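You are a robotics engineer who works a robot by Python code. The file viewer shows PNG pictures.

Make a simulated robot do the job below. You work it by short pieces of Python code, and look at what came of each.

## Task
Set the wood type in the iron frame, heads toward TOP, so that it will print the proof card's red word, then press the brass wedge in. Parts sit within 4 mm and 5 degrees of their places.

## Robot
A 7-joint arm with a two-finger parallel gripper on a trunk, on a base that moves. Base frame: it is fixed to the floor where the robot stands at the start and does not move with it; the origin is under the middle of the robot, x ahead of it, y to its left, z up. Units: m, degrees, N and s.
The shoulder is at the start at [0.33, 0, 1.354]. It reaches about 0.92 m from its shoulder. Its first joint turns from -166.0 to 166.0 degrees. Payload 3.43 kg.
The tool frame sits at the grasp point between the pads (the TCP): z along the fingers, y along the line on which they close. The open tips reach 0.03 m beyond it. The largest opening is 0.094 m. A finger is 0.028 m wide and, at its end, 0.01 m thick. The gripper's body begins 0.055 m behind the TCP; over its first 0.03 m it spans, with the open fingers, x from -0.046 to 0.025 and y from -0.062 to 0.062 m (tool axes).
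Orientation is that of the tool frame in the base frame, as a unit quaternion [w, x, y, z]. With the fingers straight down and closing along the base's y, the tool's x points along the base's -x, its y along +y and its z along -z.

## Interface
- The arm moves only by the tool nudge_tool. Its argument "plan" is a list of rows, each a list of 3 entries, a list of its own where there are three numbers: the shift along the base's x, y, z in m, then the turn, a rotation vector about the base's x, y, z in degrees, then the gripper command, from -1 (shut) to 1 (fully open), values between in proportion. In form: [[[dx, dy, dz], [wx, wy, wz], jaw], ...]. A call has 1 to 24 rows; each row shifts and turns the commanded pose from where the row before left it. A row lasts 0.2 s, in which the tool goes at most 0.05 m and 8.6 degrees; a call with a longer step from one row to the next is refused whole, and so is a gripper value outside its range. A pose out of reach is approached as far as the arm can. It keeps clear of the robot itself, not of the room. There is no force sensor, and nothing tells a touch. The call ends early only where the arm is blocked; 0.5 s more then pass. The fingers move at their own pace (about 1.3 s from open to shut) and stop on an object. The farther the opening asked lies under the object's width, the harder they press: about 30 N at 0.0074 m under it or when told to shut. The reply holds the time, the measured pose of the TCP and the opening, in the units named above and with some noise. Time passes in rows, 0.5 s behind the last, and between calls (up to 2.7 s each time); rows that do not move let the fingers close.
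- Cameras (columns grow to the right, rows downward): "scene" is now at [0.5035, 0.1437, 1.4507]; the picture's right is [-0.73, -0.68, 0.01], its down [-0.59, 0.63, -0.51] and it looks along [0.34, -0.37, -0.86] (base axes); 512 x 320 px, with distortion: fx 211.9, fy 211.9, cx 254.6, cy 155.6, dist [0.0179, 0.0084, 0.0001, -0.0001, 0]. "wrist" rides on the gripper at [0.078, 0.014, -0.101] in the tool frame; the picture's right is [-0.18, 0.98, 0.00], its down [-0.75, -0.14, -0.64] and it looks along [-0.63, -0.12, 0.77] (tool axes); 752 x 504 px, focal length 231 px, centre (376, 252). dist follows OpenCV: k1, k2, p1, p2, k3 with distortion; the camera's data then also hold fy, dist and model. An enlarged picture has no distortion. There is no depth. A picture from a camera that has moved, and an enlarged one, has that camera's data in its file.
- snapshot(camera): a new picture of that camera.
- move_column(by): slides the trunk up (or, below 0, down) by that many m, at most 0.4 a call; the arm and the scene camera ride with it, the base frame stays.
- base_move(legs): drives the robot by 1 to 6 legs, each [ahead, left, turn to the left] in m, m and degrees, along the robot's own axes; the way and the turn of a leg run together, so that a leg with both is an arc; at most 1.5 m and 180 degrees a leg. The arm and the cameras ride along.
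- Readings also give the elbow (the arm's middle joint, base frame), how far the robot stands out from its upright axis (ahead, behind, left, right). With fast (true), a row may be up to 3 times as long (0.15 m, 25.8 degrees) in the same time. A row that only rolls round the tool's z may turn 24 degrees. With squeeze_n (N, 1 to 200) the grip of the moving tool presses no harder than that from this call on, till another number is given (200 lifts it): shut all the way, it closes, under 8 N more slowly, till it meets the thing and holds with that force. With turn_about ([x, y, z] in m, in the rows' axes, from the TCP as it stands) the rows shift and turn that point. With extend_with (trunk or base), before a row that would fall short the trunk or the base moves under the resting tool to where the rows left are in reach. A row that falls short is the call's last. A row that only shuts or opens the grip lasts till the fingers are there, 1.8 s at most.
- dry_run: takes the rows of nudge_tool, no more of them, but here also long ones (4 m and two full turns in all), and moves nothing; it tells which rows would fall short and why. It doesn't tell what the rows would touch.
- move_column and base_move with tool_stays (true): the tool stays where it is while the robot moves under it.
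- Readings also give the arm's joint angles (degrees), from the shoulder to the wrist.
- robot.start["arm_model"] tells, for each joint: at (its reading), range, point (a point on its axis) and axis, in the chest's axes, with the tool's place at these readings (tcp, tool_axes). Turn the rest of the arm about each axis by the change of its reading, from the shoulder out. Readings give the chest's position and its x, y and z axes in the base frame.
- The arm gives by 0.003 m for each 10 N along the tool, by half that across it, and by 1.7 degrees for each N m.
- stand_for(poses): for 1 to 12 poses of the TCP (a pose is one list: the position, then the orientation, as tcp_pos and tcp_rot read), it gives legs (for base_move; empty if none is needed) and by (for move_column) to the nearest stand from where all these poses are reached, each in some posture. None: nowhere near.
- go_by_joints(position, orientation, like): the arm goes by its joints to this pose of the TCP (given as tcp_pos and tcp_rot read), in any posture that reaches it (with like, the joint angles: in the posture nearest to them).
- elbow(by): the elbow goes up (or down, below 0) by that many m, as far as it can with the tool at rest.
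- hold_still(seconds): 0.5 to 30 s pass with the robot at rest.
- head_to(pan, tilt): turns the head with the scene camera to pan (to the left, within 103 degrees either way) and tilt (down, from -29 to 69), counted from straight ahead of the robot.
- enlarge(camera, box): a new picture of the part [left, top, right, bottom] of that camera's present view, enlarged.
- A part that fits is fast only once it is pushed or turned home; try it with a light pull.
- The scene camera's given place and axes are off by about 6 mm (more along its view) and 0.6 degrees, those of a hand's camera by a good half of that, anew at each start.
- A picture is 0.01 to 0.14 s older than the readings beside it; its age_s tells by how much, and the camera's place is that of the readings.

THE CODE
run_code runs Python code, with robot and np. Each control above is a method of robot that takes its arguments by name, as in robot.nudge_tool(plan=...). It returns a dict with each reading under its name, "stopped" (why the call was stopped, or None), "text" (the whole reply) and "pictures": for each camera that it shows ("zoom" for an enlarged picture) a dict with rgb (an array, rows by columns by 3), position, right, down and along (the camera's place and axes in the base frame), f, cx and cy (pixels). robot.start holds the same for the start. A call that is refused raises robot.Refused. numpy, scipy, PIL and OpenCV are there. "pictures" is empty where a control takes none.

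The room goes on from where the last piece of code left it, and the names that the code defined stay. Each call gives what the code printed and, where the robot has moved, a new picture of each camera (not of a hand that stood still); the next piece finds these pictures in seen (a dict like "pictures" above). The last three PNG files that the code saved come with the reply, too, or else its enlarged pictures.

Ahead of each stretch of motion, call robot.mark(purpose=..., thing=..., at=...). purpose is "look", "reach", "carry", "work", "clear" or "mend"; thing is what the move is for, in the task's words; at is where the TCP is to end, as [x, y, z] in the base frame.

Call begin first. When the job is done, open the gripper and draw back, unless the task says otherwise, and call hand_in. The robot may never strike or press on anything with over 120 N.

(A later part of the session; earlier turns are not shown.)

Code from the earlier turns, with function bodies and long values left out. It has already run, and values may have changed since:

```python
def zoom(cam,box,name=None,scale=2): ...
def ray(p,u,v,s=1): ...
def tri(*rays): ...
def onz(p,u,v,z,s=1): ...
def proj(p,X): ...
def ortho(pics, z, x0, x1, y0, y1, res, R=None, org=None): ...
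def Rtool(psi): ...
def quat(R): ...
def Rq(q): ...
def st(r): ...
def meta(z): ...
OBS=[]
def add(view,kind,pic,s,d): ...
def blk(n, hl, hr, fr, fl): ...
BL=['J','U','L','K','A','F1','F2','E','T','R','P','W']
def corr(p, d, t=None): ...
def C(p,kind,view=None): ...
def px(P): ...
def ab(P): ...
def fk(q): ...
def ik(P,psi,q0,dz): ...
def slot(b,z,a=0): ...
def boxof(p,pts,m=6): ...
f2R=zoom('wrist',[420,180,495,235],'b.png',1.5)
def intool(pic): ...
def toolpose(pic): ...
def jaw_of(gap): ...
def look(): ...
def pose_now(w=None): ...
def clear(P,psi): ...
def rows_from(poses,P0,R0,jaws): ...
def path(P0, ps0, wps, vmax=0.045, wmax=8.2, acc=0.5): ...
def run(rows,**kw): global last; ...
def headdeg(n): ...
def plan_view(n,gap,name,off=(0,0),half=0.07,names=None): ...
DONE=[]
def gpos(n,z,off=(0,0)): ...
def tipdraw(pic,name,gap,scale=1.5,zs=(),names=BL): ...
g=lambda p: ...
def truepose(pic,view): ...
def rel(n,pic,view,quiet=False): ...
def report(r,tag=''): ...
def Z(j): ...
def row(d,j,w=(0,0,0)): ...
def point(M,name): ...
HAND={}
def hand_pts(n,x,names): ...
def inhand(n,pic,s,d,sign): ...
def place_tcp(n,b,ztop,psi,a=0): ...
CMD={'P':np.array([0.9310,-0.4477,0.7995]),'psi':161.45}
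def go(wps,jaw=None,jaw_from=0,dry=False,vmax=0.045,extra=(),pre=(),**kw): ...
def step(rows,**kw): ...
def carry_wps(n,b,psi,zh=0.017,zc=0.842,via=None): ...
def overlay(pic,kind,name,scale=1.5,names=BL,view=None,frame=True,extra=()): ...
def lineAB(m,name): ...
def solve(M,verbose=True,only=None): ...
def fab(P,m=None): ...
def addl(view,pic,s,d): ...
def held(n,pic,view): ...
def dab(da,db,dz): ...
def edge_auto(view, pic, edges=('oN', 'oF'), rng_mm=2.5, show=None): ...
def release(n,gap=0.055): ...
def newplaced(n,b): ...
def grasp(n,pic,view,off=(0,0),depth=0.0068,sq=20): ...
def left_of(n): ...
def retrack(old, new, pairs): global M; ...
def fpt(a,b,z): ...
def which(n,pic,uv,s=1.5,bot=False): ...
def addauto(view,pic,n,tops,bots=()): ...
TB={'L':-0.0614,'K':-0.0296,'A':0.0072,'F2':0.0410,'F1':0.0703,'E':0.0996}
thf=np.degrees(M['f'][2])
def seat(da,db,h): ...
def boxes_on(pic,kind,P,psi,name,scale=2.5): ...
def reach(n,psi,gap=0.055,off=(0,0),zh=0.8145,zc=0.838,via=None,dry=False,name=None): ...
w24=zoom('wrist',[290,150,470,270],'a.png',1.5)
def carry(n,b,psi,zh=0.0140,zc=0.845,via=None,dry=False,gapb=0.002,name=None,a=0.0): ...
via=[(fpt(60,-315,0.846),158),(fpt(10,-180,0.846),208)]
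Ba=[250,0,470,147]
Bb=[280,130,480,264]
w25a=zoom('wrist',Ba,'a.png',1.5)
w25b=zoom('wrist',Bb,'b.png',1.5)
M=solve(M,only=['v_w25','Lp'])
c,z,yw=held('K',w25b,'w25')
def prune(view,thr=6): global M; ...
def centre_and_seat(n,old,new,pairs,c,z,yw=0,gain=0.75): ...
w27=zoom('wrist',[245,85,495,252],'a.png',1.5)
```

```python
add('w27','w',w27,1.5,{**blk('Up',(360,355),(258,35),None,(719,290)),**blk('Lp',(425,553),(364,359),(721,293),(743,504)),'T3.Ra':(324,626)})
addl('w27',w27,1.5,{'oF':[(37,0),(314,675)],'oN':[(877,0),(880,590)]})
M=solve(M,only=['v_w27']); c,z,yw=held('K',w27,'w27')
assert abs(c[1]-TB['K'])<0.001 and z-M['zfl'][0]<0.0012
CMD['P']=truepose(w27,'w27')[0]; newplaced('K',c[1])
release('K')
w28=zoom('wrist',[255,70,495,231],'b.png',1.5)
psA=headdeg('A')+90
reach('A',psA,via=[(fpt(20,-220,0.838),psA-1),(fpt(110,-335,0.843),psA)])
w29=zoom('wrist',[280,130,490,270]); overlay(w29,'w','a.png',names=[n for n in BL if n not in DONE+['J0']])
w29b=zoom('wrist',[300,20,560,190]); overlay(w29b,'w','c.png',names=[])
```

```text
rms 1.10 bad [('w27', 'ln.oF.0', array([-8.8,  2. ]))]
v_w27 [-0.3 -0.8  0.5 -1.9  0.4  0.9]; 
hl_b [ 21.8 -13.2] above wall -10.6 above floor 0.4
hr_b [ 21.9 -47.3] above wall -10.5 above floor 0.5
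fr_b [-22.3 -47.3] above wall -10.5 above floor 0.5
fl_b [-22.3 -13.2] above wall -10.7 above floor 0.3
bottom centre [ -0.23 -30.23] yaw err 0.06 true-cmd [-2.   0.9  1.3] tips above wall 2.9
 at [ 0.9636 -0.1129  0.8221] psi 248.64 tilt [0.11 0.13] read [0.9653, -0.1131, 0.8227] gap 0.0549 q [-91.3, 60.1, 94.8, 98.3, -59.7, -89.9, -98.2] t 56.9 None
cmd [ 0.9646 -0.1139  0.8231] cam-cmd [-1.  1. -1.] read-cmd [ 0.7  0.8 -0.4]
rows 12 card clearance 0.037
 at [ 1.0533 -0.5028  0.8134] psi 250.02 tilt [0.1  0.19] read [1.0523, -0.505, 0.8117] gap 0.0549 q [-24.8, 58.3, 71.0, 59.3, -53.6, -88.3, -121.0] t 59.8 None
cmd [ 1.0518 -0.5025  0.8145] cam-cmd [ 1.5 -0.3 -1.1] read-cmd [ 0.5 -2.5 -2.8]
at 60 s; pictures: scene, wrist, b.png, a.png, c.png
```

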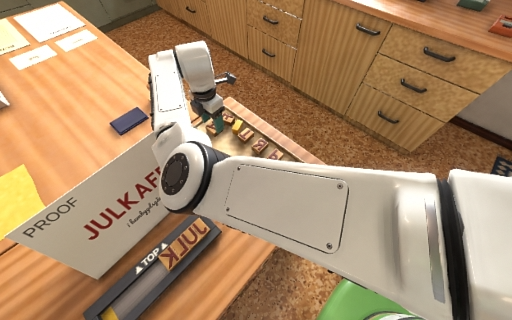

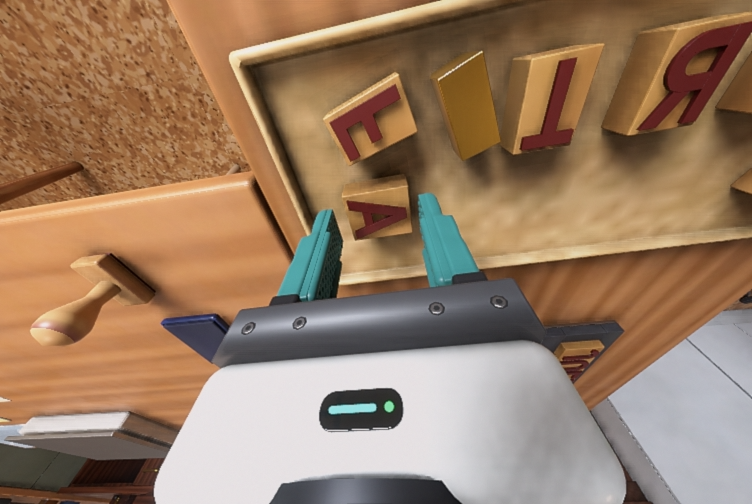

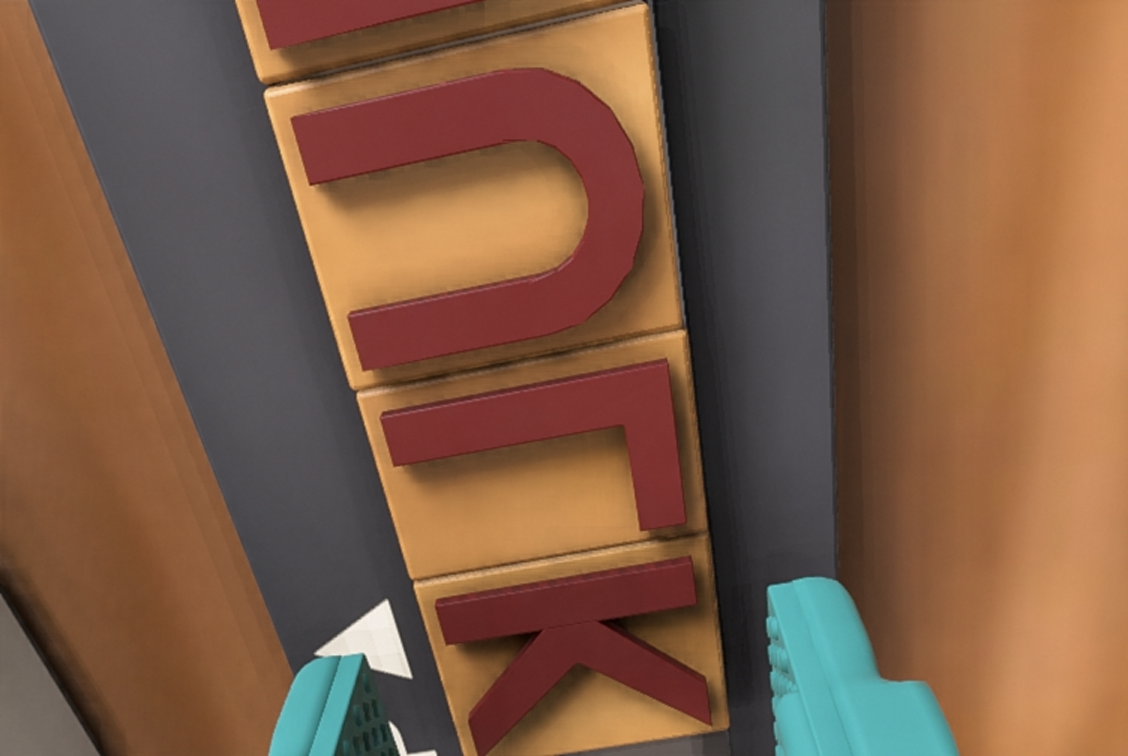

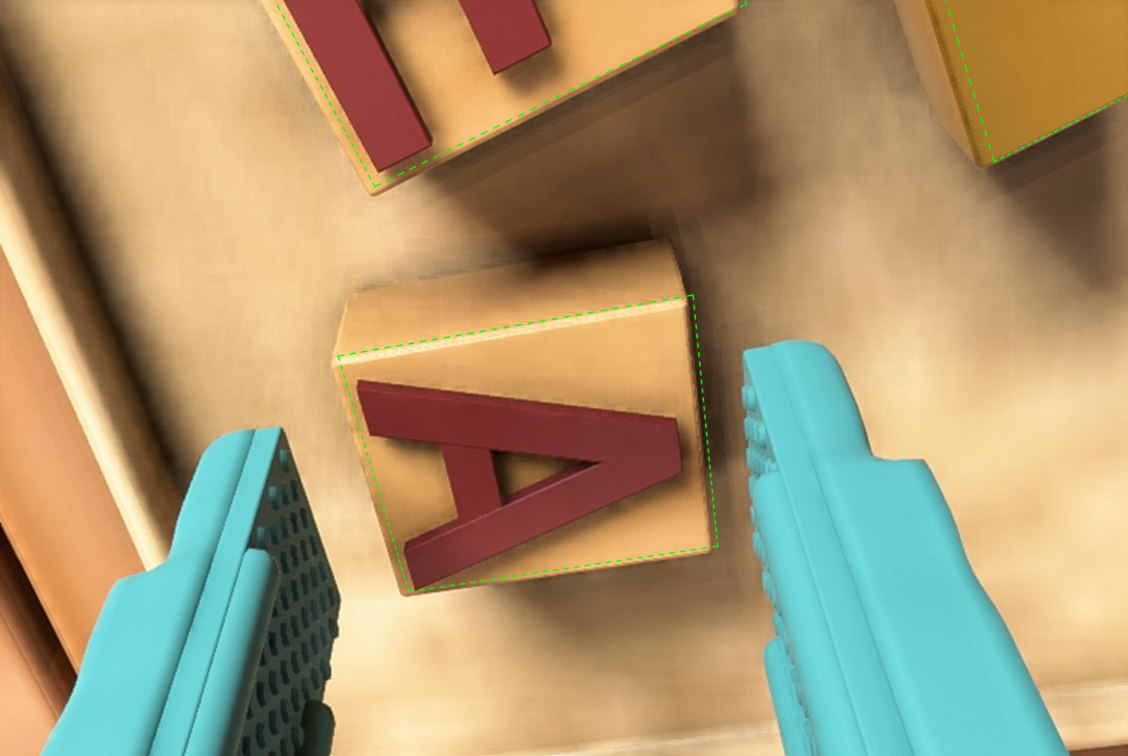

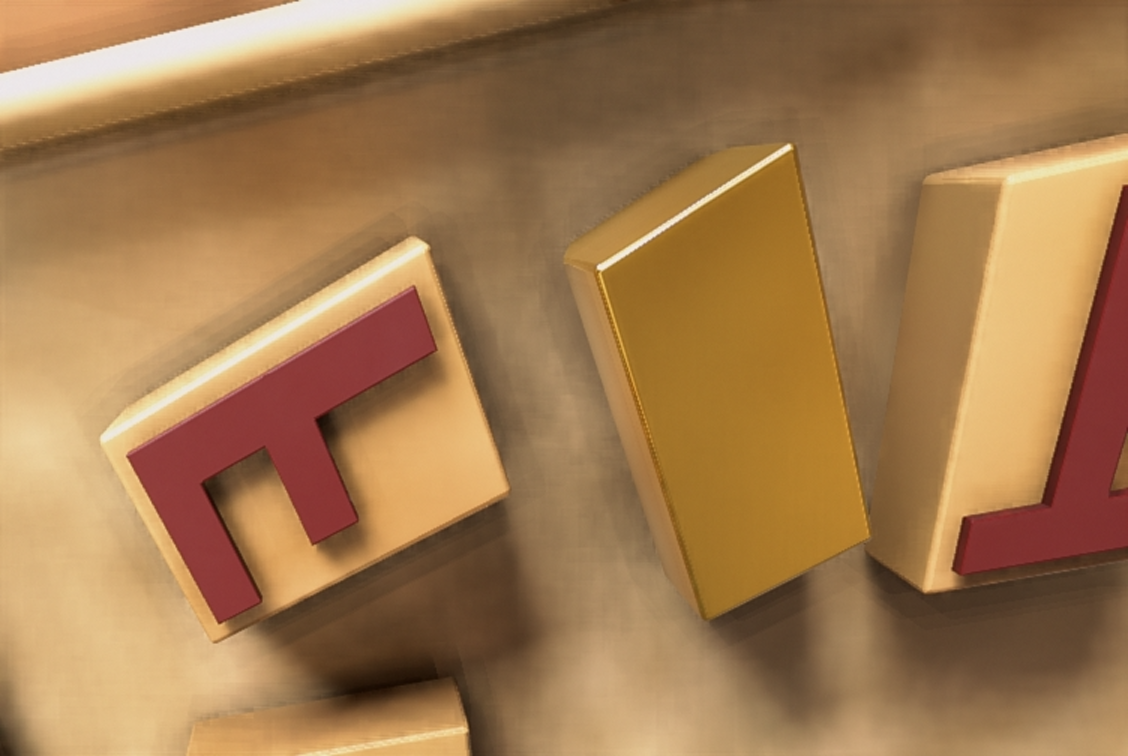

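```python
add('w28','w',w28,1.5,{**blk('Up',(352,389),(263,91),(646,3),(681,327)),**blk('Lp',(411,578),(357,393),(684,330),(707,531)),**blk('Kp',None,(414,581),(709,534),(728,729)),'T3.Ra':(315,653),'T3.Rr':(388,599),'T3.Rl':(411,679)})
addl('w28',w28,1.5,{'oF':[(292,670)],'oN':[(826,0),(839,575)]})
addauto('w29',w29,'A',[(332,364),(687,302),(712,551),(402,596)],[(348,294),(671,238)])
addauto('w29',w29b,'F2',[(100,440),(429,245),(510,492),(215,643)])
addauto('w29',w29b,'W',[(598,269),(793,144),(870,538),(707,621)])
addauto('w29',w29b,'T',[(1004,177),(926,593)],[(924,178),(866,552)])
M=solve(M,only=['v_w28','Kp','Lp','v_w29','F2','W','Wz','A']); rel('A',w29,'w29')
grasp('A',w29,'w29')
w30=zoom('wrist',[290,150,470,270],'a.png',1.5)
plan_view('F2',0.052,'b.png',(0.0015,0.003),names=['F2','W','T'])
```

```text
['A.fl', 'A.hl', 'A.hr', 'A.fr', 'A.fl_b', 'A.hl_b']
['F2.hr', 'F2.fr', 'F2.fl', 'F2.hl']
['W.hl', 'W.hr', 'W.fr', 'W.fl']
['T.fr', 'T.hr', 'T.fr_b', 'T.hr_b']
rms 0.72 bad []
v_w28 [ 0.1 -1.  -0.2 -1.1 -0.7 -0.9]; Kp [ 0.9643 -0.1134] ab [ -0.5 -30.6] head -21.8 w 34.2
Lp [ 0.9532 -0.1426] ab [ -0.2 -61.9] head -21.5 w 27.4
v_w29 [-0.9 -0.4  0.2 -0.2  1.3 -0.5]; F2 [ 1.0272 -0.5545] ab [ 218.7 -418.6] head -4.5 w 28.2
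W [ 0.9792 -0.5346] ab [ 166.7 -417.5] head -91.1 w 20.9
Wz [0.0431 0.7838] sd [0.0003 0.0002]
A [ 1.0518 -0.5025] ab [ 222.7 -361.2] head 160.2 w 37.2

A top centre in tool mm [-0.4  0.6 36.1] head angle in tool 89.8
true-cmd [ 0.5 -0.7 -1. ] d [ -0.4   0.7 -12.9]
 at [ 1.0539 -0.5013  0.8017] psi 250.28 tilt [0.13 0.18] read [1.0524, -0.5027, 0.8005] gap 0.0442 q [-24.7, 57.4, 71.0, 58.3, -52.8, -87.1, -120.6] t 61.8 None
cmd [ 1.0518 -0.5025  0.8006] cam-cmd [2.  1.2 1.1] read-cmd [ 0.6 -0.2 -0.1]
at 62 s; pictures: scene, wrist, a.png, b.png
```

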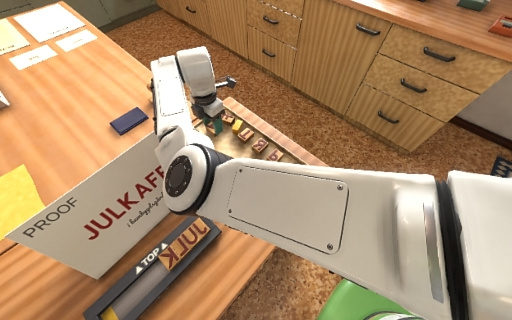

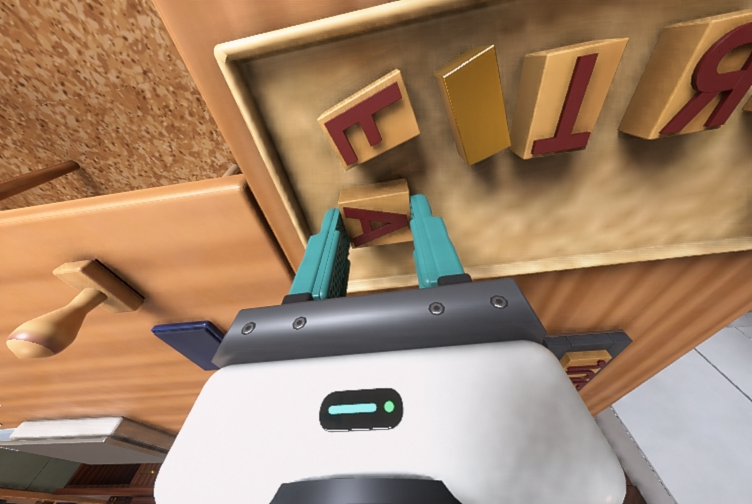

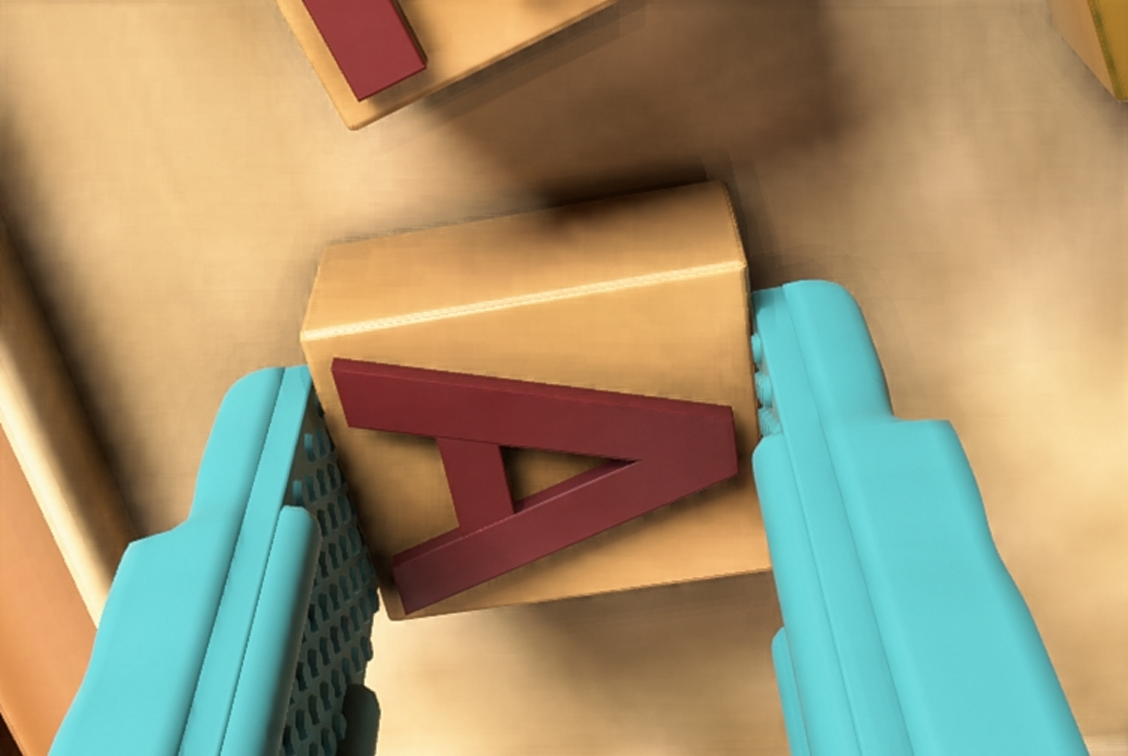

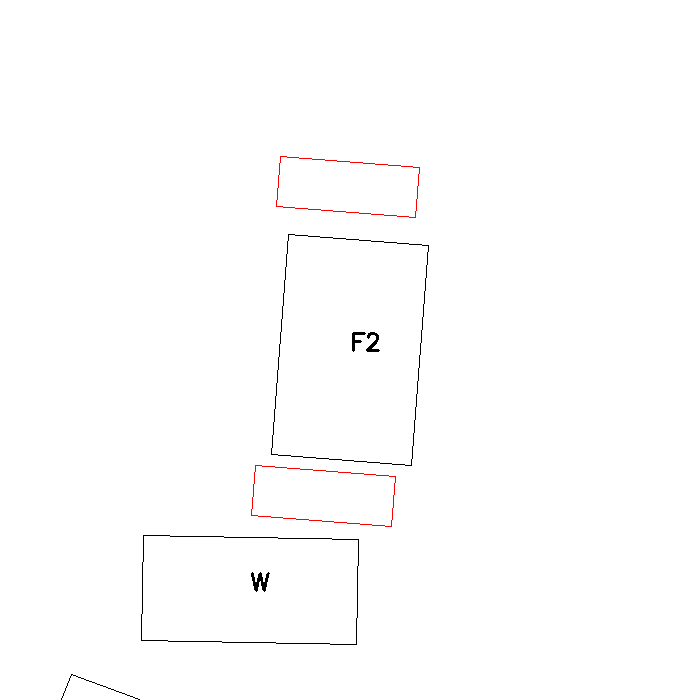

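```python
inhand('A',w30,1.5,{'fl':(300,338),'hl':(747,263),'fr':(389,621),'fl_b':(326,246),'hl_b':(724,179)},1)
DONE.append('A'); TB.update({'A':0.0066,'F2':0.0406,'F1':0.0701,'E':0.0996})
_path=path
def path(P0,ps0,wps,vmax=0.045,wmax=8.5,acc=0.5): return _path(P0,ps0,wps,vmax,wmax,acc)
thf=np.degrees(M['f'][2])
via=[(fpt(120,-335,0.846),205),(fpt(20,-200,0.848),140)]
carry('A',TB['A'],thf+90,via=via,dry=True)
```

```text
A top centre in tool mm [ 1.8  0.2 23.3] yaw 90.1 roll 0.7 w 37.2 res [ 0.2 -2.  -1.2  0.7  1.6 -0.5 -2.7  1.6  1.8  0.4]
rows 28 card clearance 0.050
[[  1.051  -0.502   0.823 250.266]
 [  1.035  -0.493   0.839 243.652]
 [  1.017  -0.483   0.842 235.338]
 [  1.001  -0.472   0.844 227.025]
 [  0.986  -0.461   0.845 218.711]
 [  0.972  -0.449   0.846 210.397]
 [  0.963  -0.436   0.846 202.084]
 [  0.954  -0.419   0.847 193.771]
 [  0.946  -0.399   0.847 185.457]
 [  0.939  -0.378   0.847 177.144]
 [  0.933  -0.356   0.848 168.83 ]
 [  0.928  -0.333   0.848 160.517]
 [  0.924  -0.311   0.848 152.203]
 [  0.922  -0.289   0.848 143.89 ]
 [  0.922  -0.268   0.848 135.577]
 [  0.924  -0.252   0.848 127.263]
 [  0.926  -0.237   0.848 118.95 ]
 [  0.93   -0.223   0.848 110.636]
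 [  0.934  -0.209   0.847 102.323]
 [  0.939  -0.195   0.847  94.009]
 [  0.946  -0.178   0.846  85.696]
 [  0.954  -0.156   0.845  77.382]
 [  0.966  -0.12    0.843  69.82 ]
 [  0.975  -0.091   0.839  68.643]
 [  0.978  -0.079   0.831  68.643]]
every row is in reach
at 62 s; pictures: scene, wrist
```

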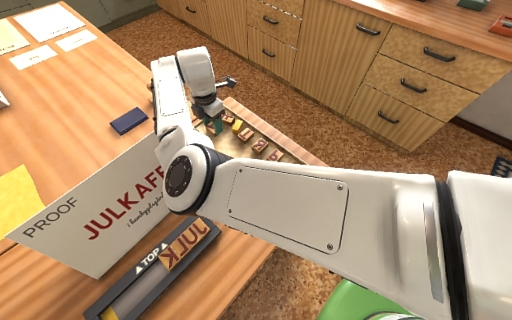

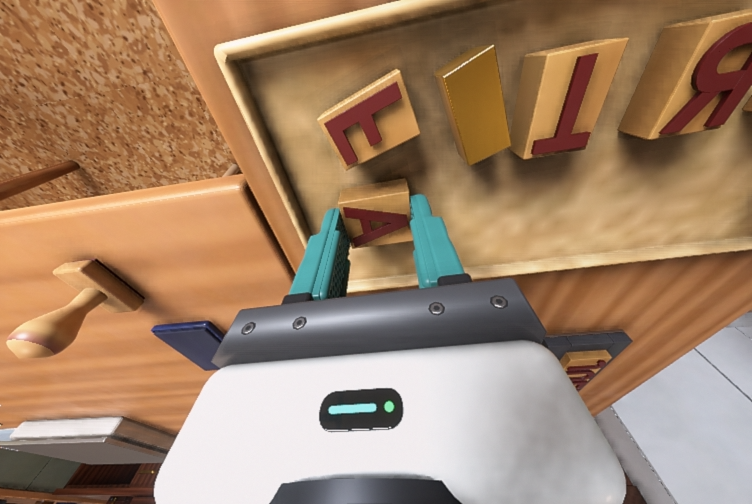

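```python
carry('A',TB['A'],thf+90,via=via)
Ba=[240,0,480,161];Bb=[280,170,480,304]
w31a=zoom('wrist',Ba,'a.png',1.5)
w31b=zoom('wrist',Bb,'b.png',1.5)
w31=look(); overlay(w31,'w','c.png',names=['Kp','Lp'])
```

```text
rows 28 card clearance 0.050
 at [ 0.977  -0.0787  0.8148] psi 68.89 tilt [-0.08 -0.15] read [0.9794, -0.0785, 0.8141] gap 0.0442 q [-86.3, 79.0, 112.9, 91.3, -77.6, -67.8, 80.2] t 68.3 None
cmd [ 0.9782 -0.0786  0.8146] cam-cmd [-1.3 -0.1  0.2] read-cmd [ 1.2  0.1 -0.5]
at 68 s; pictures: scene, wrist, a.png, b.png, c.png
```

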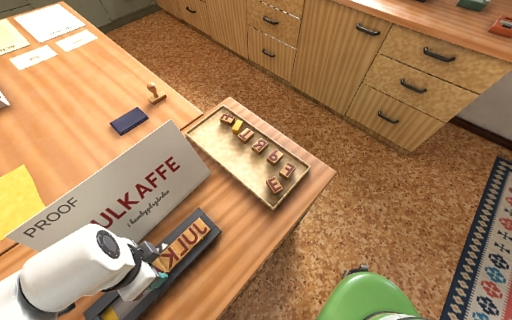

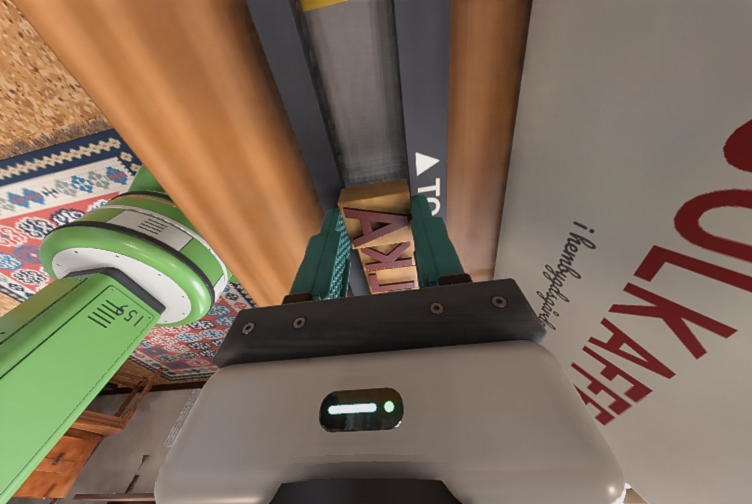

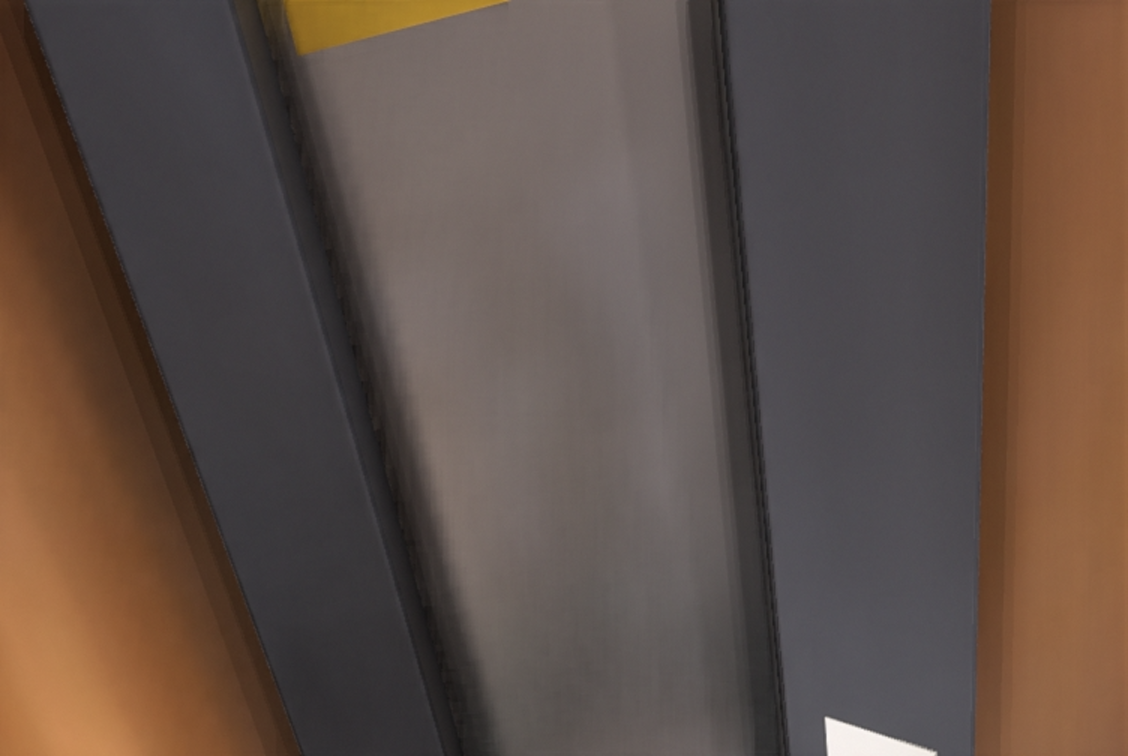

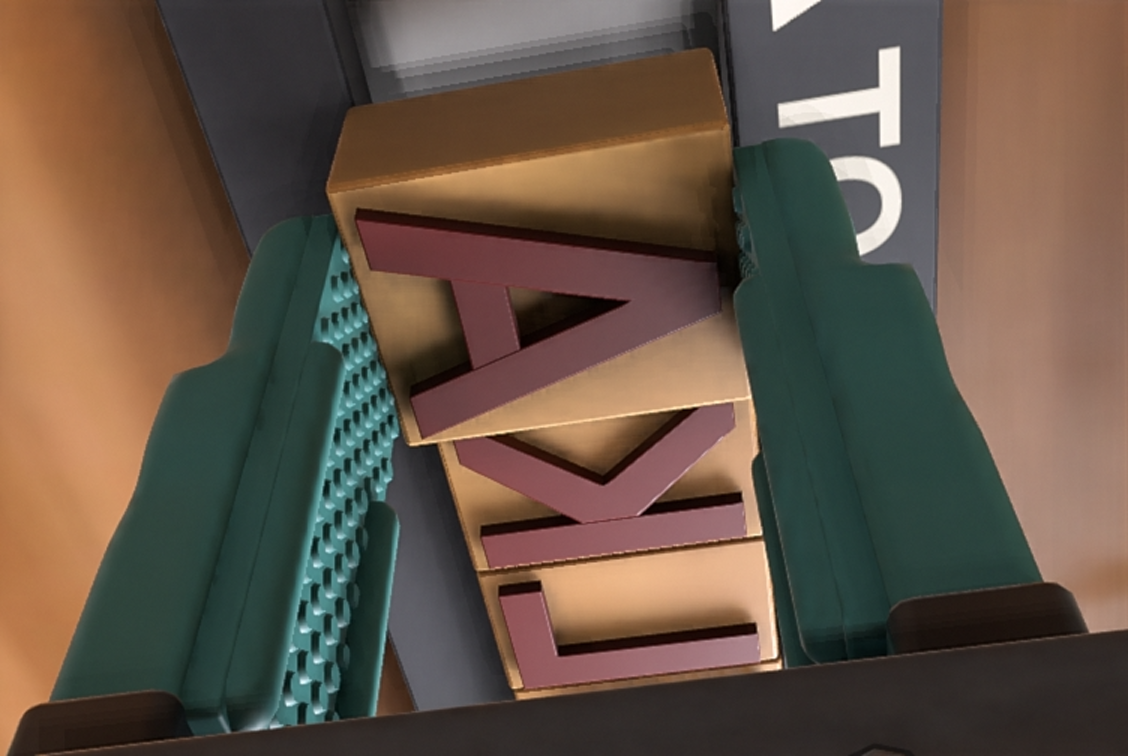

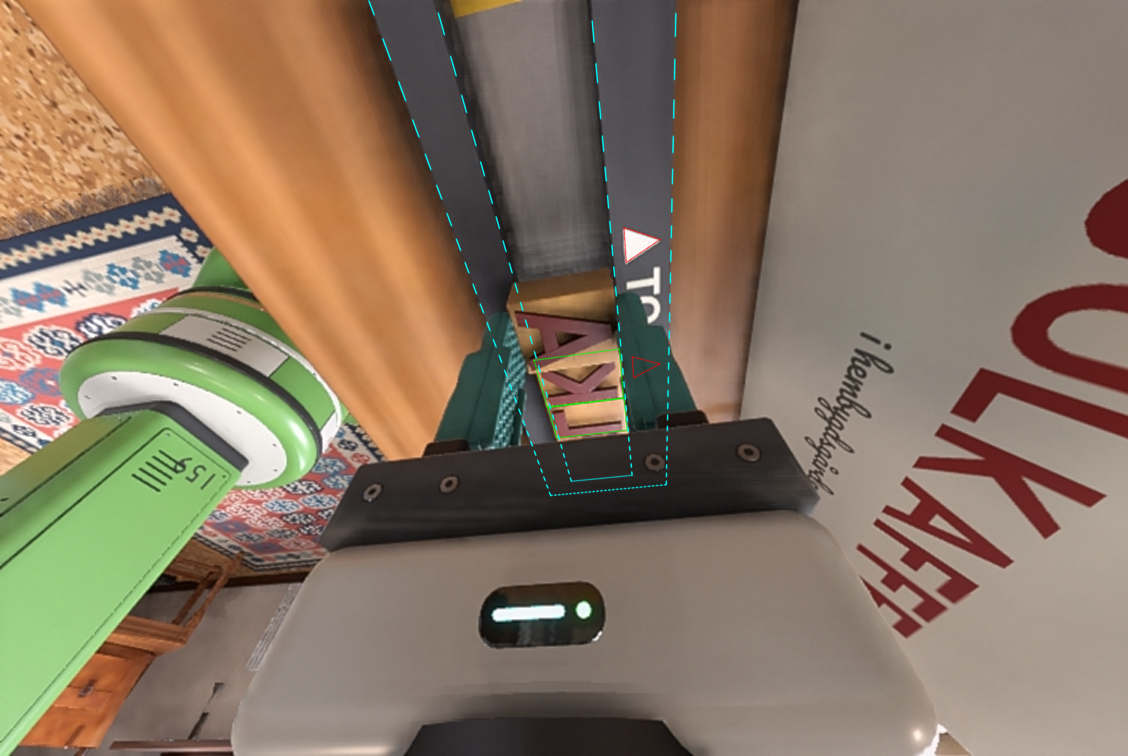

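```python
addl('w31',w31a,1.5,{'oN':[(26,0),(302,756)],'iN':[(233,0),(444,750)],'iF':[(722,0),(782,750)],'oF':[(992,0),(976,750)]})
add('w31','w',w31a,1.5,{'T3.Ll':(824,716)})
addl('w31',w31b,1.5,{'oN':[(158,0),(248,250)],'oF':[(943,0),(936,300)],'iN':[(331,0),(355,100)]})
add('w31','w',w31b,1.5,{'T3.Lr':(774,32),'Kp.fr':(476,571),'Lp.fr':(513,691),'Lp.hr':(778,659)})
M=solve(M,only=['v_w31'])
inhand('A',w31b,1.5,{'fl':(327,191),'hl':(729,125),'fr':(407,446),'fl_b':(349,107),'hl_b':(713,47)},1)
c,z,yw=held('A',w31b,'w31')
for uv in [(302,55),(511,0)]: print('patch',fab(onz(C(w31a,'w','w31'),*uv,M['zfl'][0],1.5)))
print(left_of('K'))
```

```text
rms 0.81 bad []
v_w31 [ 0.1  0.5 -0.4  0.1  0.2  0.4]; 
A top centre in tool mm [ 1.9  0.3 22.6] yaw 90.3 roll 1.1 w 37.2 res [-0.2 -1.4  1.1 -0.   1.1 -0.5 -1.6  1.5 -1.3  0.6]
hl_b [20.9 27.6] above wall 4.0 above floor 15.1
hr_b [21.  -9.6] above wall 3.4 above floor 14.5
fr_b [-23.2  -9.7] above wall 3.5 above floor 14.5
fl_b [-23.2  27.6] above wall 4.1 above floor 15.1
bottom centre [-1.14  8.97] yaw err 0.01 true-cmd [-1.2  0.4 -0.2] tips above wall 16.2
patch [-20.1169 114.6103]
patch [  2.5327 114.6234]
-0.013486701002744746
at 68 s; pictures: none, as the robot has not moved
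```

```python
HAND['A'][2]=0.0231; HAND['A'][4]=0.005
c,z,yw=held('A',w31b,'w31')
print(centre_and_seat('A','w31','w32',[(w31a,Ba),(w31b,Bb)],c,z,yw))
w33=zoom('wrist',[270,135,500,289],'a.png',1.5)
```

```text
hl_b [20.9 27.3] above wall 3.3 above floor 14.3
hr_b [21.  -9.9] above wall 3.2 above floor 14.2
fr_b [-23.2  -9.9] above wall 3.2 above floor 14.2
fl_b [-23.2  27.3] above wall 3.3 above floor 14.3
bottom centre [-1.14  8.7 ] yaw err 0.01 true-cmd [-1.2  0.4 -0.2] tips above wall 16.2
 at [ 0.977  -0.0799  0.813 ] psi 68.82 tilt [-0.03 -0.15] read [0.9783, -0.0802, 0.813] gap 0.0442 q [-86.1, 78.8, 112.9, 91.3, -77.3, -67.8, 79.9] t 68.8 None
cmd [ 0.9784 -0.0805  0.8128] cam-cmd [-1.4  0.6  0.2] read-cmd [-0.1  0.3  0.2]
rms 0.80 bad []
v_w32 [ 0.  -0.2 -0.2  0.1 -0.   0.9]; 
hl_b [21.7 25.5] above wall 1.7 above floor 12.7
hr_b [ 21.7 -11.7] above wall 1.6 above floor 12.6
fr_b [-22.5 -11.7] above wall 1.6 above floor 12.6
fl_b [-22.5  25.6] above wall 1.6 above floor 12.7
bottom centre [-0.42  6.94] yaw err -0.02 true-cmd [-1.4  0.4  0. ] tips above wall 14.6
 at [ 0.9768 -0.08    0.8012] psi 68.93 tilt [ 0.   -0.09] read [0.9775, -0.0795, 0.8022] gap 0.0442 q [-85.4, 78.3, 114.1, 90.1, -77.1, -66.4, 80.0] t 70.0 None
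cmd [ 0.9785 -0.0812  0.8002] cam-cmd [-1.8  1.2  1. ] read-cmd [-1.   1.7  2. ]
True
at 70 s; pictures: scene, wrist, a.png
```

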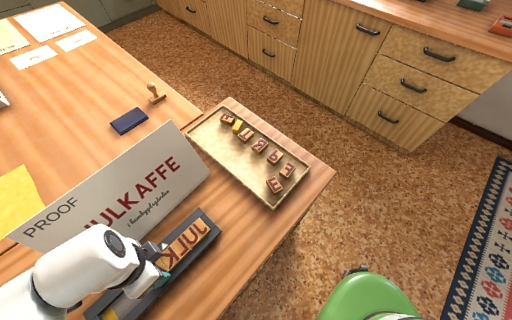

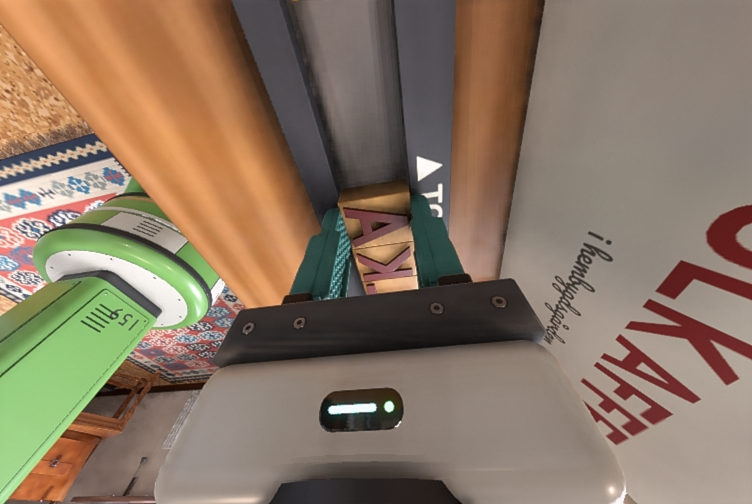

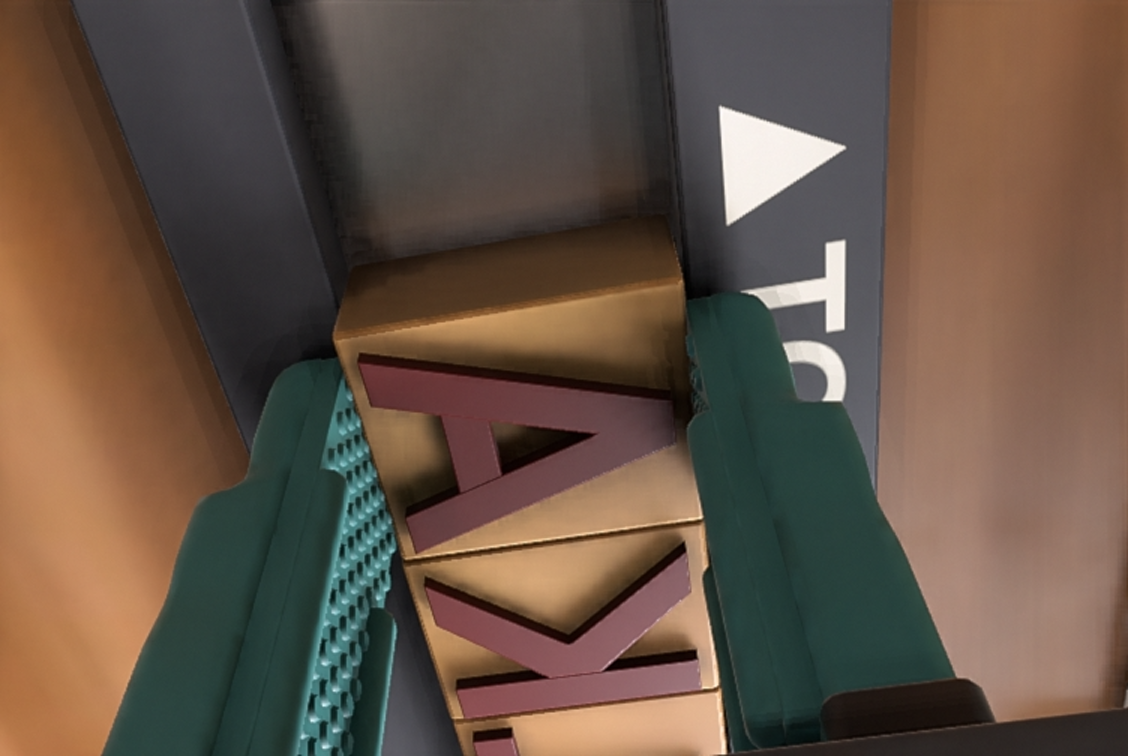

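```python
add('w33','w',w33,1.5,{'T3.Ll':(719,106),'T3.La':(847,148),'T3.Lr':(726,226),'Kp.fr':(453,720),'Kp.hr':(719,687)})
addl('w33',w33,1.5,{'oN':[(76,0),(249,450)],'oF':[(893,0),(877,480)],'iN':[(247,0),(335,305)],'iF':[(663,0),(681,260)]})
M=solve(M,only=['v_w33']); c,z,yw=held('A',w33,'w33')
p=corr(intool(f2R),M['cw'])
for uv in [(455,134),(535,120),(610,107),(690,135),(780,250),(865,398),(1015,404),(1128,545)]:
    o,d=ray(p,*uv,1.5); X=o+d*(0.0135-o[0])/d[0]; print(uv,'behind pad face %.1f above tip %.1f'%((X[1]-0.047)*1000,(0.03-X[2])*1000))
```

```text
rms 0.95 bad []
v_w33 [ 0.5 -0.1  0.3  0.  -0.4 -0.5]; 
hl_b [21.9 25.6] above wall -9.7 above floor 1.4
hr_b [ 22.  -11.6] above wall -9.8 above floor 1.2
fr_b [-22.2 -11.6] above wall -9.9 above floor 1.2
fl_b [-22.2  25.6] above wall -9.7 above floor 1.3
bottom centre [-0.14  7.02] yaw err 0.01 true-cmd [-1.2  1.1  1.3] tips above wall 3.2
(455, 134) behind pad face 1.1 above tip -0.6
(535, 120) behind pad face 4.7 above tip -0.7
(610, 107) behind pad face 8.1 above tip -0.8
(690, 135) behind pad face 10.5 above tip 3.1
(780, 250) behind pad face 10.9 above tip 14.4
(865, 398) behind pad face 10.3 above tip 26.7
(1015, 404) behind pad face 15.2 above tip 28.7
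(1128, 545) behind pad face 15.4 above tip 38.9
at 70 s; pictures: none, as the robot has not moved
```

```python
CMD['P']=truepose(w33,'w33')[0]; newplaced('A',0.0067)
def release(n,gap=0.055,last_d=None):
    j=jaw_of(gap)
    robot.mark(purpose='clear',thing='wood type '+n[0],at=[float(a) for a in CMD['P']+[0,0,0.022]])
    pre=[] if last_d is None else [row(last_d,-1)]
    return step(pre+[Z(j),row([0,0,0.008],j),row([0,0,0.014],j)])
release('A',gap=0.052,last_d=dab(0,-0.0003,-0.0009))
w34=zoom('wrist',[270,115,500,269],'b.png',1.5)
psF2=headdeg('F2')+90; offF2=(0.0014,0.003)
reach('F2',psF2,gap=0.052,off=offF2,zh=0.8195,via=[(fpt(0,-200,0.840),76),(fpt(70,-385,0.845),psF2)],dry=True)
```

```text
at [ 0.9763 -0.0817  0.8218] psi 68.90 tilt [ 0.01 -0.01] read [0.9769, -0.0825, 0.82] gap 0.0522 q [-86.0, 80.0, 112.8, 92.4, -78.1, -68.0, 79.2] t 71.4 None
cmd [ 0.9772 -0.0804  0.8226] cam-cmd [-0.9 -1.2 -0.7] read-cmd [-0.3 -2.1 -2.6]
rows 15 card clearance 0.057
[[ 0.966 -0.098  0.825 69.252]
 [ 0.946 -0.135  0.829 70.553]
 [ 0.927 -0.173  0.833 71.976]
 [ 0.913 -0.212  0.837 73.537]
 [ 0.904 -0.253  0.839 75.233]
 [ 0.903 -0.295  0.841 77.134]
 [ 0.902 -0.337  0.842 79.462]
 [ 0.901 -0.379  0.844 81.889]
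 [ 0.901 -0.422  0.844 84.085]
 [ 0.901 -0.464  0.845 85.435]
 [ 0.922 -0.497  0.844 85.463]
 [ 0.959 -0.517  0.842 85.463]
 [ 0.998 -0.534  0.839 85.463]
 [ 1.022 -0.548  0.832 85.463]
 [ 1.029 -0.552  0.82  85.463]]
every row is in reach
at 71 s; pictures: scene, wrist, b.png
```

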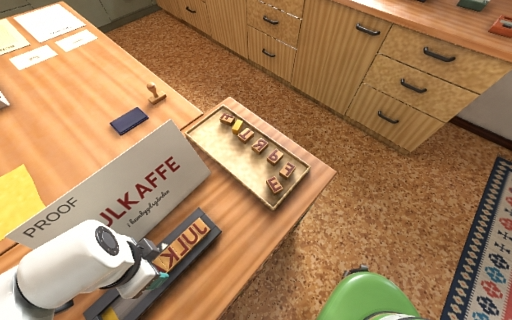

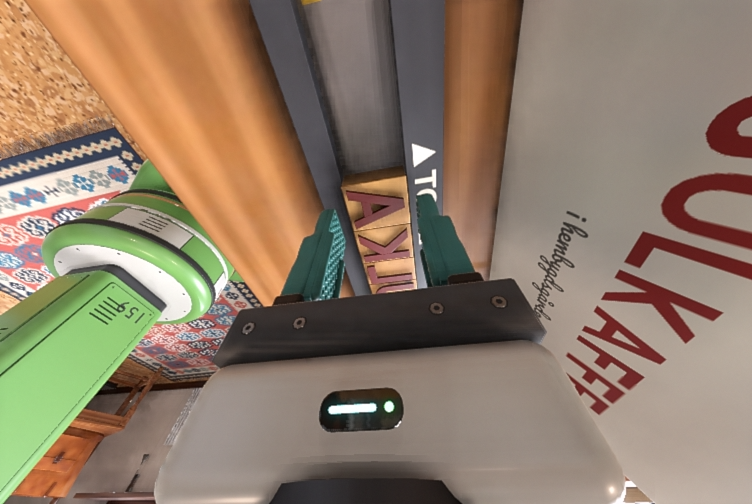

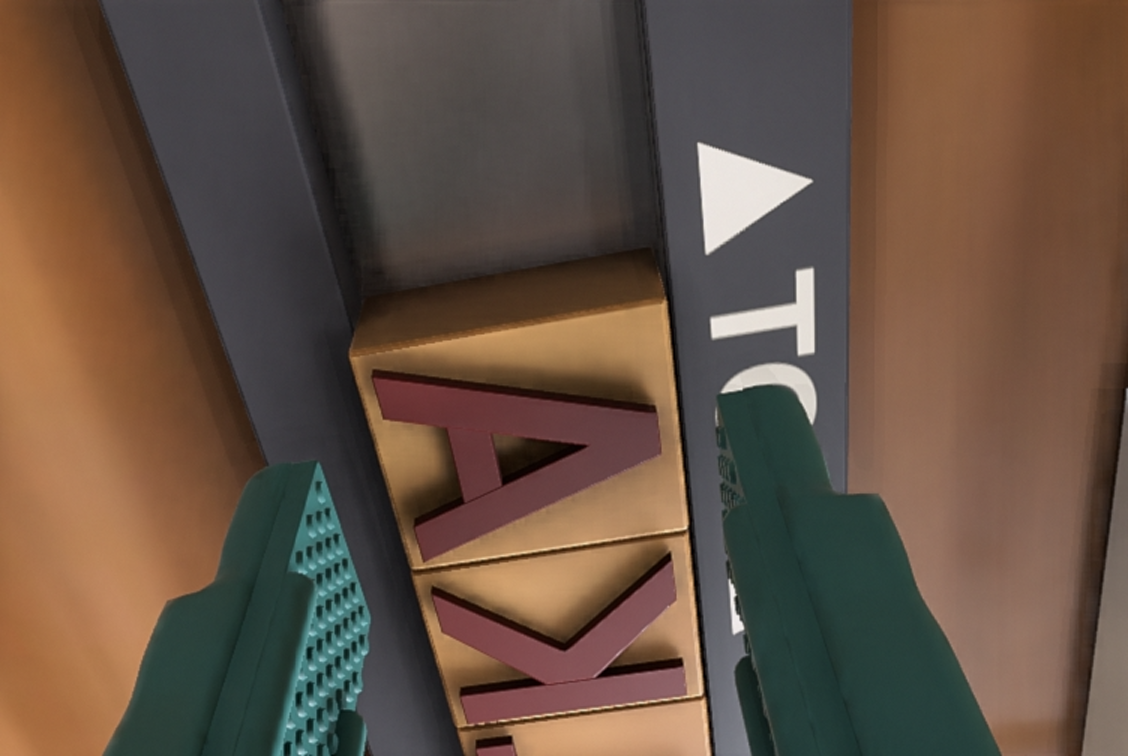

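```python
add('w34','w',w34,1.5,{'T3.Ll':(697,142),'T3.La':(814,180),'T3.Lr':(706,255),'Kp.fr':(457,727),'Kp.hr':(703,696),**blk('Ap',(666,297),(688,529),(411,570),(349,355))})
addl('w34',w34,1.5,{'oN':[(105,0),(268,463)],'oF':[(853,0),(847,490)],'iN':[(260,0),(350,310)],'iF':[(640,0),(663,260)]})
M=solve(M,only=['v_w34','Ap'])
via=[(fpt(15,-170,0.838),75),(fpt(90,-335,0.845),83)]
print(min(clear(d[:3],d[3]) for d in path(CMD['P'],CMD['psi'],via+[(gpos('F2',0.83),psF2)])))
reach('F2',psF2,gap=0.052,off=offF2,zh=0.8195,via=via)
w35=zoom('wrist',[260,130,490,284]); overlay(w35,'w','a.png',names=[n for n in BL if n not in DONE+['J0']])
w35b=zoom('wrist',[205,140,375,254],'b.png',1.5)
```

```text
rms 0.82 bad []
v_w34 [ 0.5 -0.   0.3 -0.1 -0.3 -0.8]; Ap [ 0.9779 -0.0791] ab [-0.4  6.2] head -21.1 w 37.5

0.02782811559379175
rows 14 card clearance 0.031
 at [ 1.0295 -0.5522  0.8184] psi 85.65 tilt [-0.42  0.03] read [1.0301, -0.5512, 0.8187] gap 0.0522 q [-19.3, 69.5, 91.2, 55.7, -73.7, -77.9, 34.8] t 74.7 None
cmd [ 1.0288 -0.5517  0.8195] cam-cmd [ 0.6 -0.5 -1.1] read-cmd [ 1.3  0.5 -0.8]
at 75 s; pictures: scene, wrist, a.png, b.png
```

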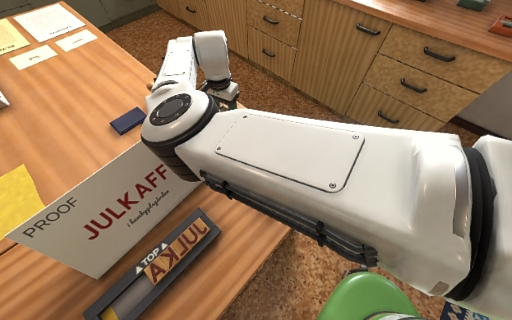

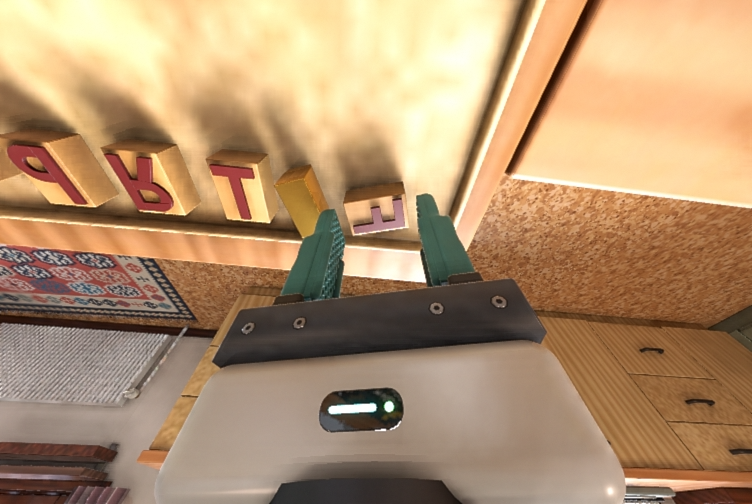

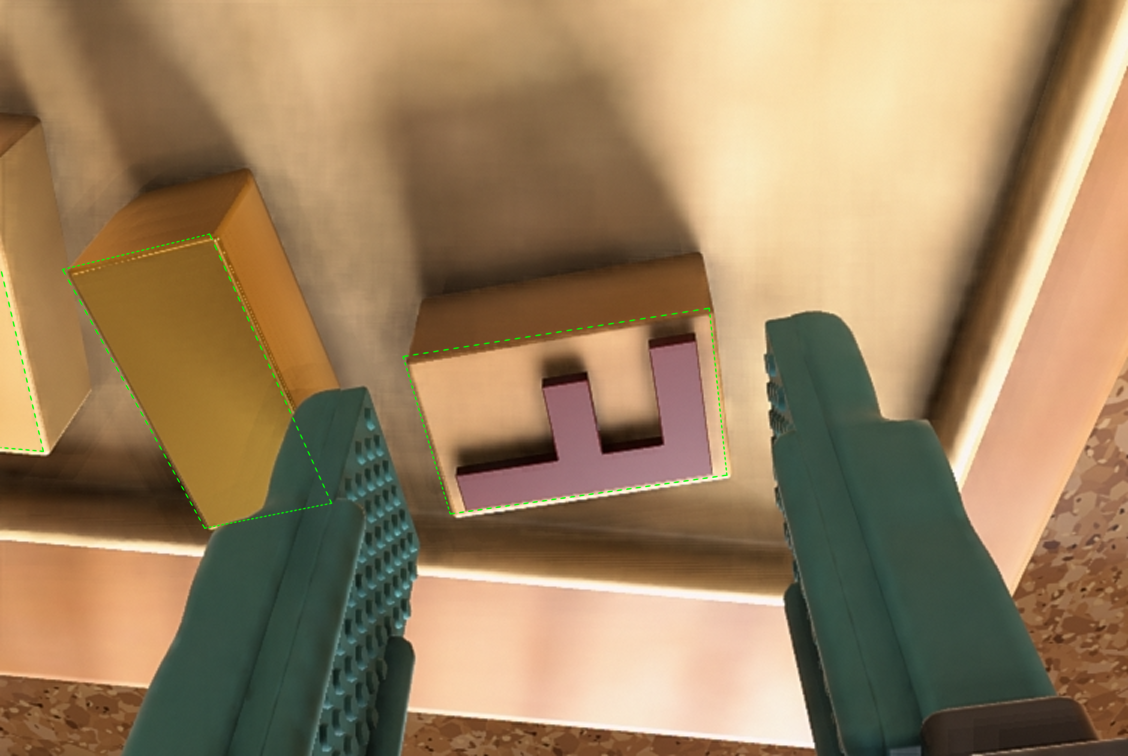

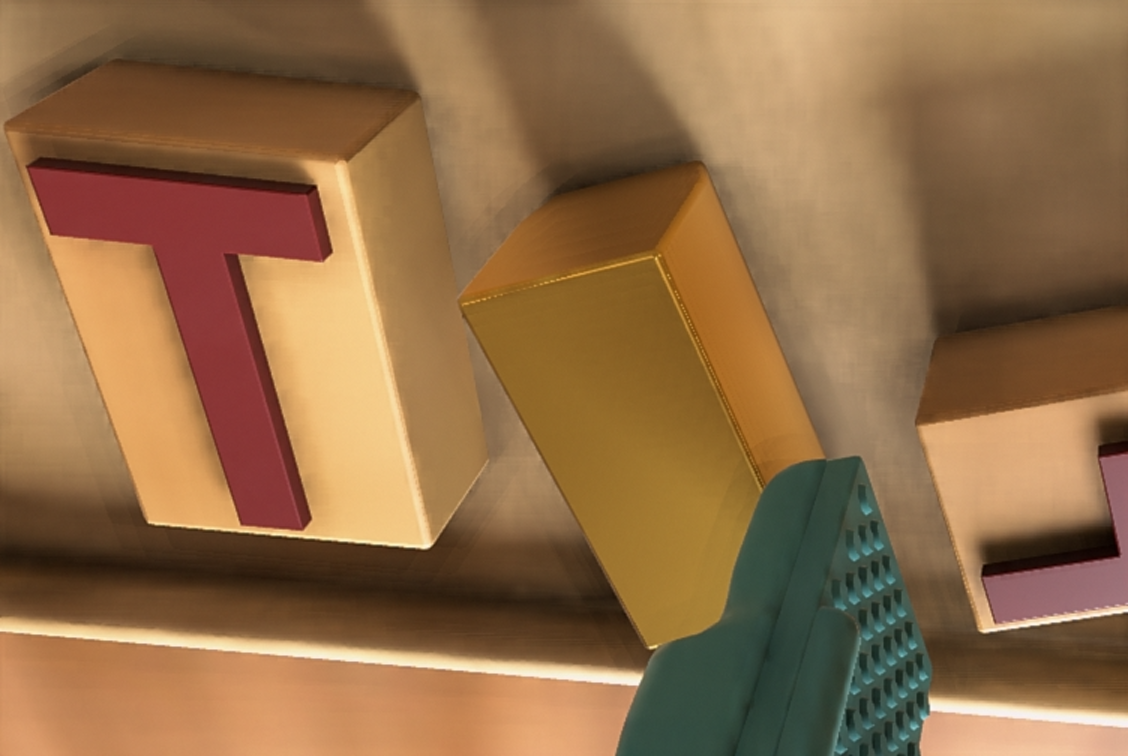

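```python
addauto('w35',w35,'F2',[(408,359),(713,311),(729,477),(455,517)],[(423,299),(702,252)])
addauto('w35',w35b,'T',[(4,127),(343,162),(428,549),(147,523)],[(116,58),(418,91),(488,461)])
addauto('w35',w35b,'W',[(458,302),(659,254),(648,650)])
M=solve(M,only=['v_w35','F2','W','Wz']); rel('F2',w35,'w35'); rel('W',w35,'w35')
p=C(w35b,'w','w35'); x,y,th,w=M['W']; e1w=np.array([np.cos(th),np.sin(th),0]); e2w=np.array([-np.sin(th),np.cos(th),0]); c0=np.array([x,y,0])
for uv in [(555,195),(704,160),(823,458)]:
    X=onz(p,*uv,M['z'][2],1.5); print(uv,((X-c0)@e1w*1000).round(1),((X-c0)@e2w*1000).round(1))
for uv in [(555,195),(704,160),(458,302),(659,254),(507,244),(682,203)]:
    o,d=ray(p,*uv,1.5); X=o+d*(-M['Wz'][0]/2-(o-c0)@e1w)/(d@e1w); print('end face',uv,((X-c0)@e2w*1000).round(1),((X[2]-M['z'][2])*1000).round(1))
plan_view('F2',0.052,'b.png',offF2,names=['F2','W','T'])
```

```text
['F2.fl', 'F2.hl', 'F2.hr', 'F2.fr', 'F2.fl_b', 'F2.hl_b']
['T.hl', 'T.hr', 'T.fr', 'T.fl', 'T.hl_b', 'T.hr_b', 'T.fr_b']
['W.fr', 'W.fl', 'W.hr']
rms 0.73 bad []
v_w35 [-0.5  0.7  0.1  0.3 -0.4 -0.4]; F2 [ 1.0272 -0.5545] ab [ 218.7 -418.6] head -4.5 w 28.3
W [ 0.9792 -0.5345] ab [ 166.8 -417.4] head -91.2 w 21.0
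Wz [0.0431 0.7837] sd [0.0002 0.0002]

F2 top centre in tool mm [-3.2 -1.2 41.2] head angle in tool 90.1
W top centre in tool mm [ 13.  -50.6  35.1] head angle in tool 176.9
(555, 195) -22.0 -8.6
(704, 160) -21.8 9.0
(823, 458) 15.5 8.5
end face (555, 195) -9.4 -1.7
end face (704, 160) 8.6 -1.0
end face (458, 302) -10.6 26.1
end face (659, 254) 10.6 26.1
end face (507, 244) -10.5 11.7
end face (682, 203) 9.4 12.2
at 75 s; pictures: b.png
```

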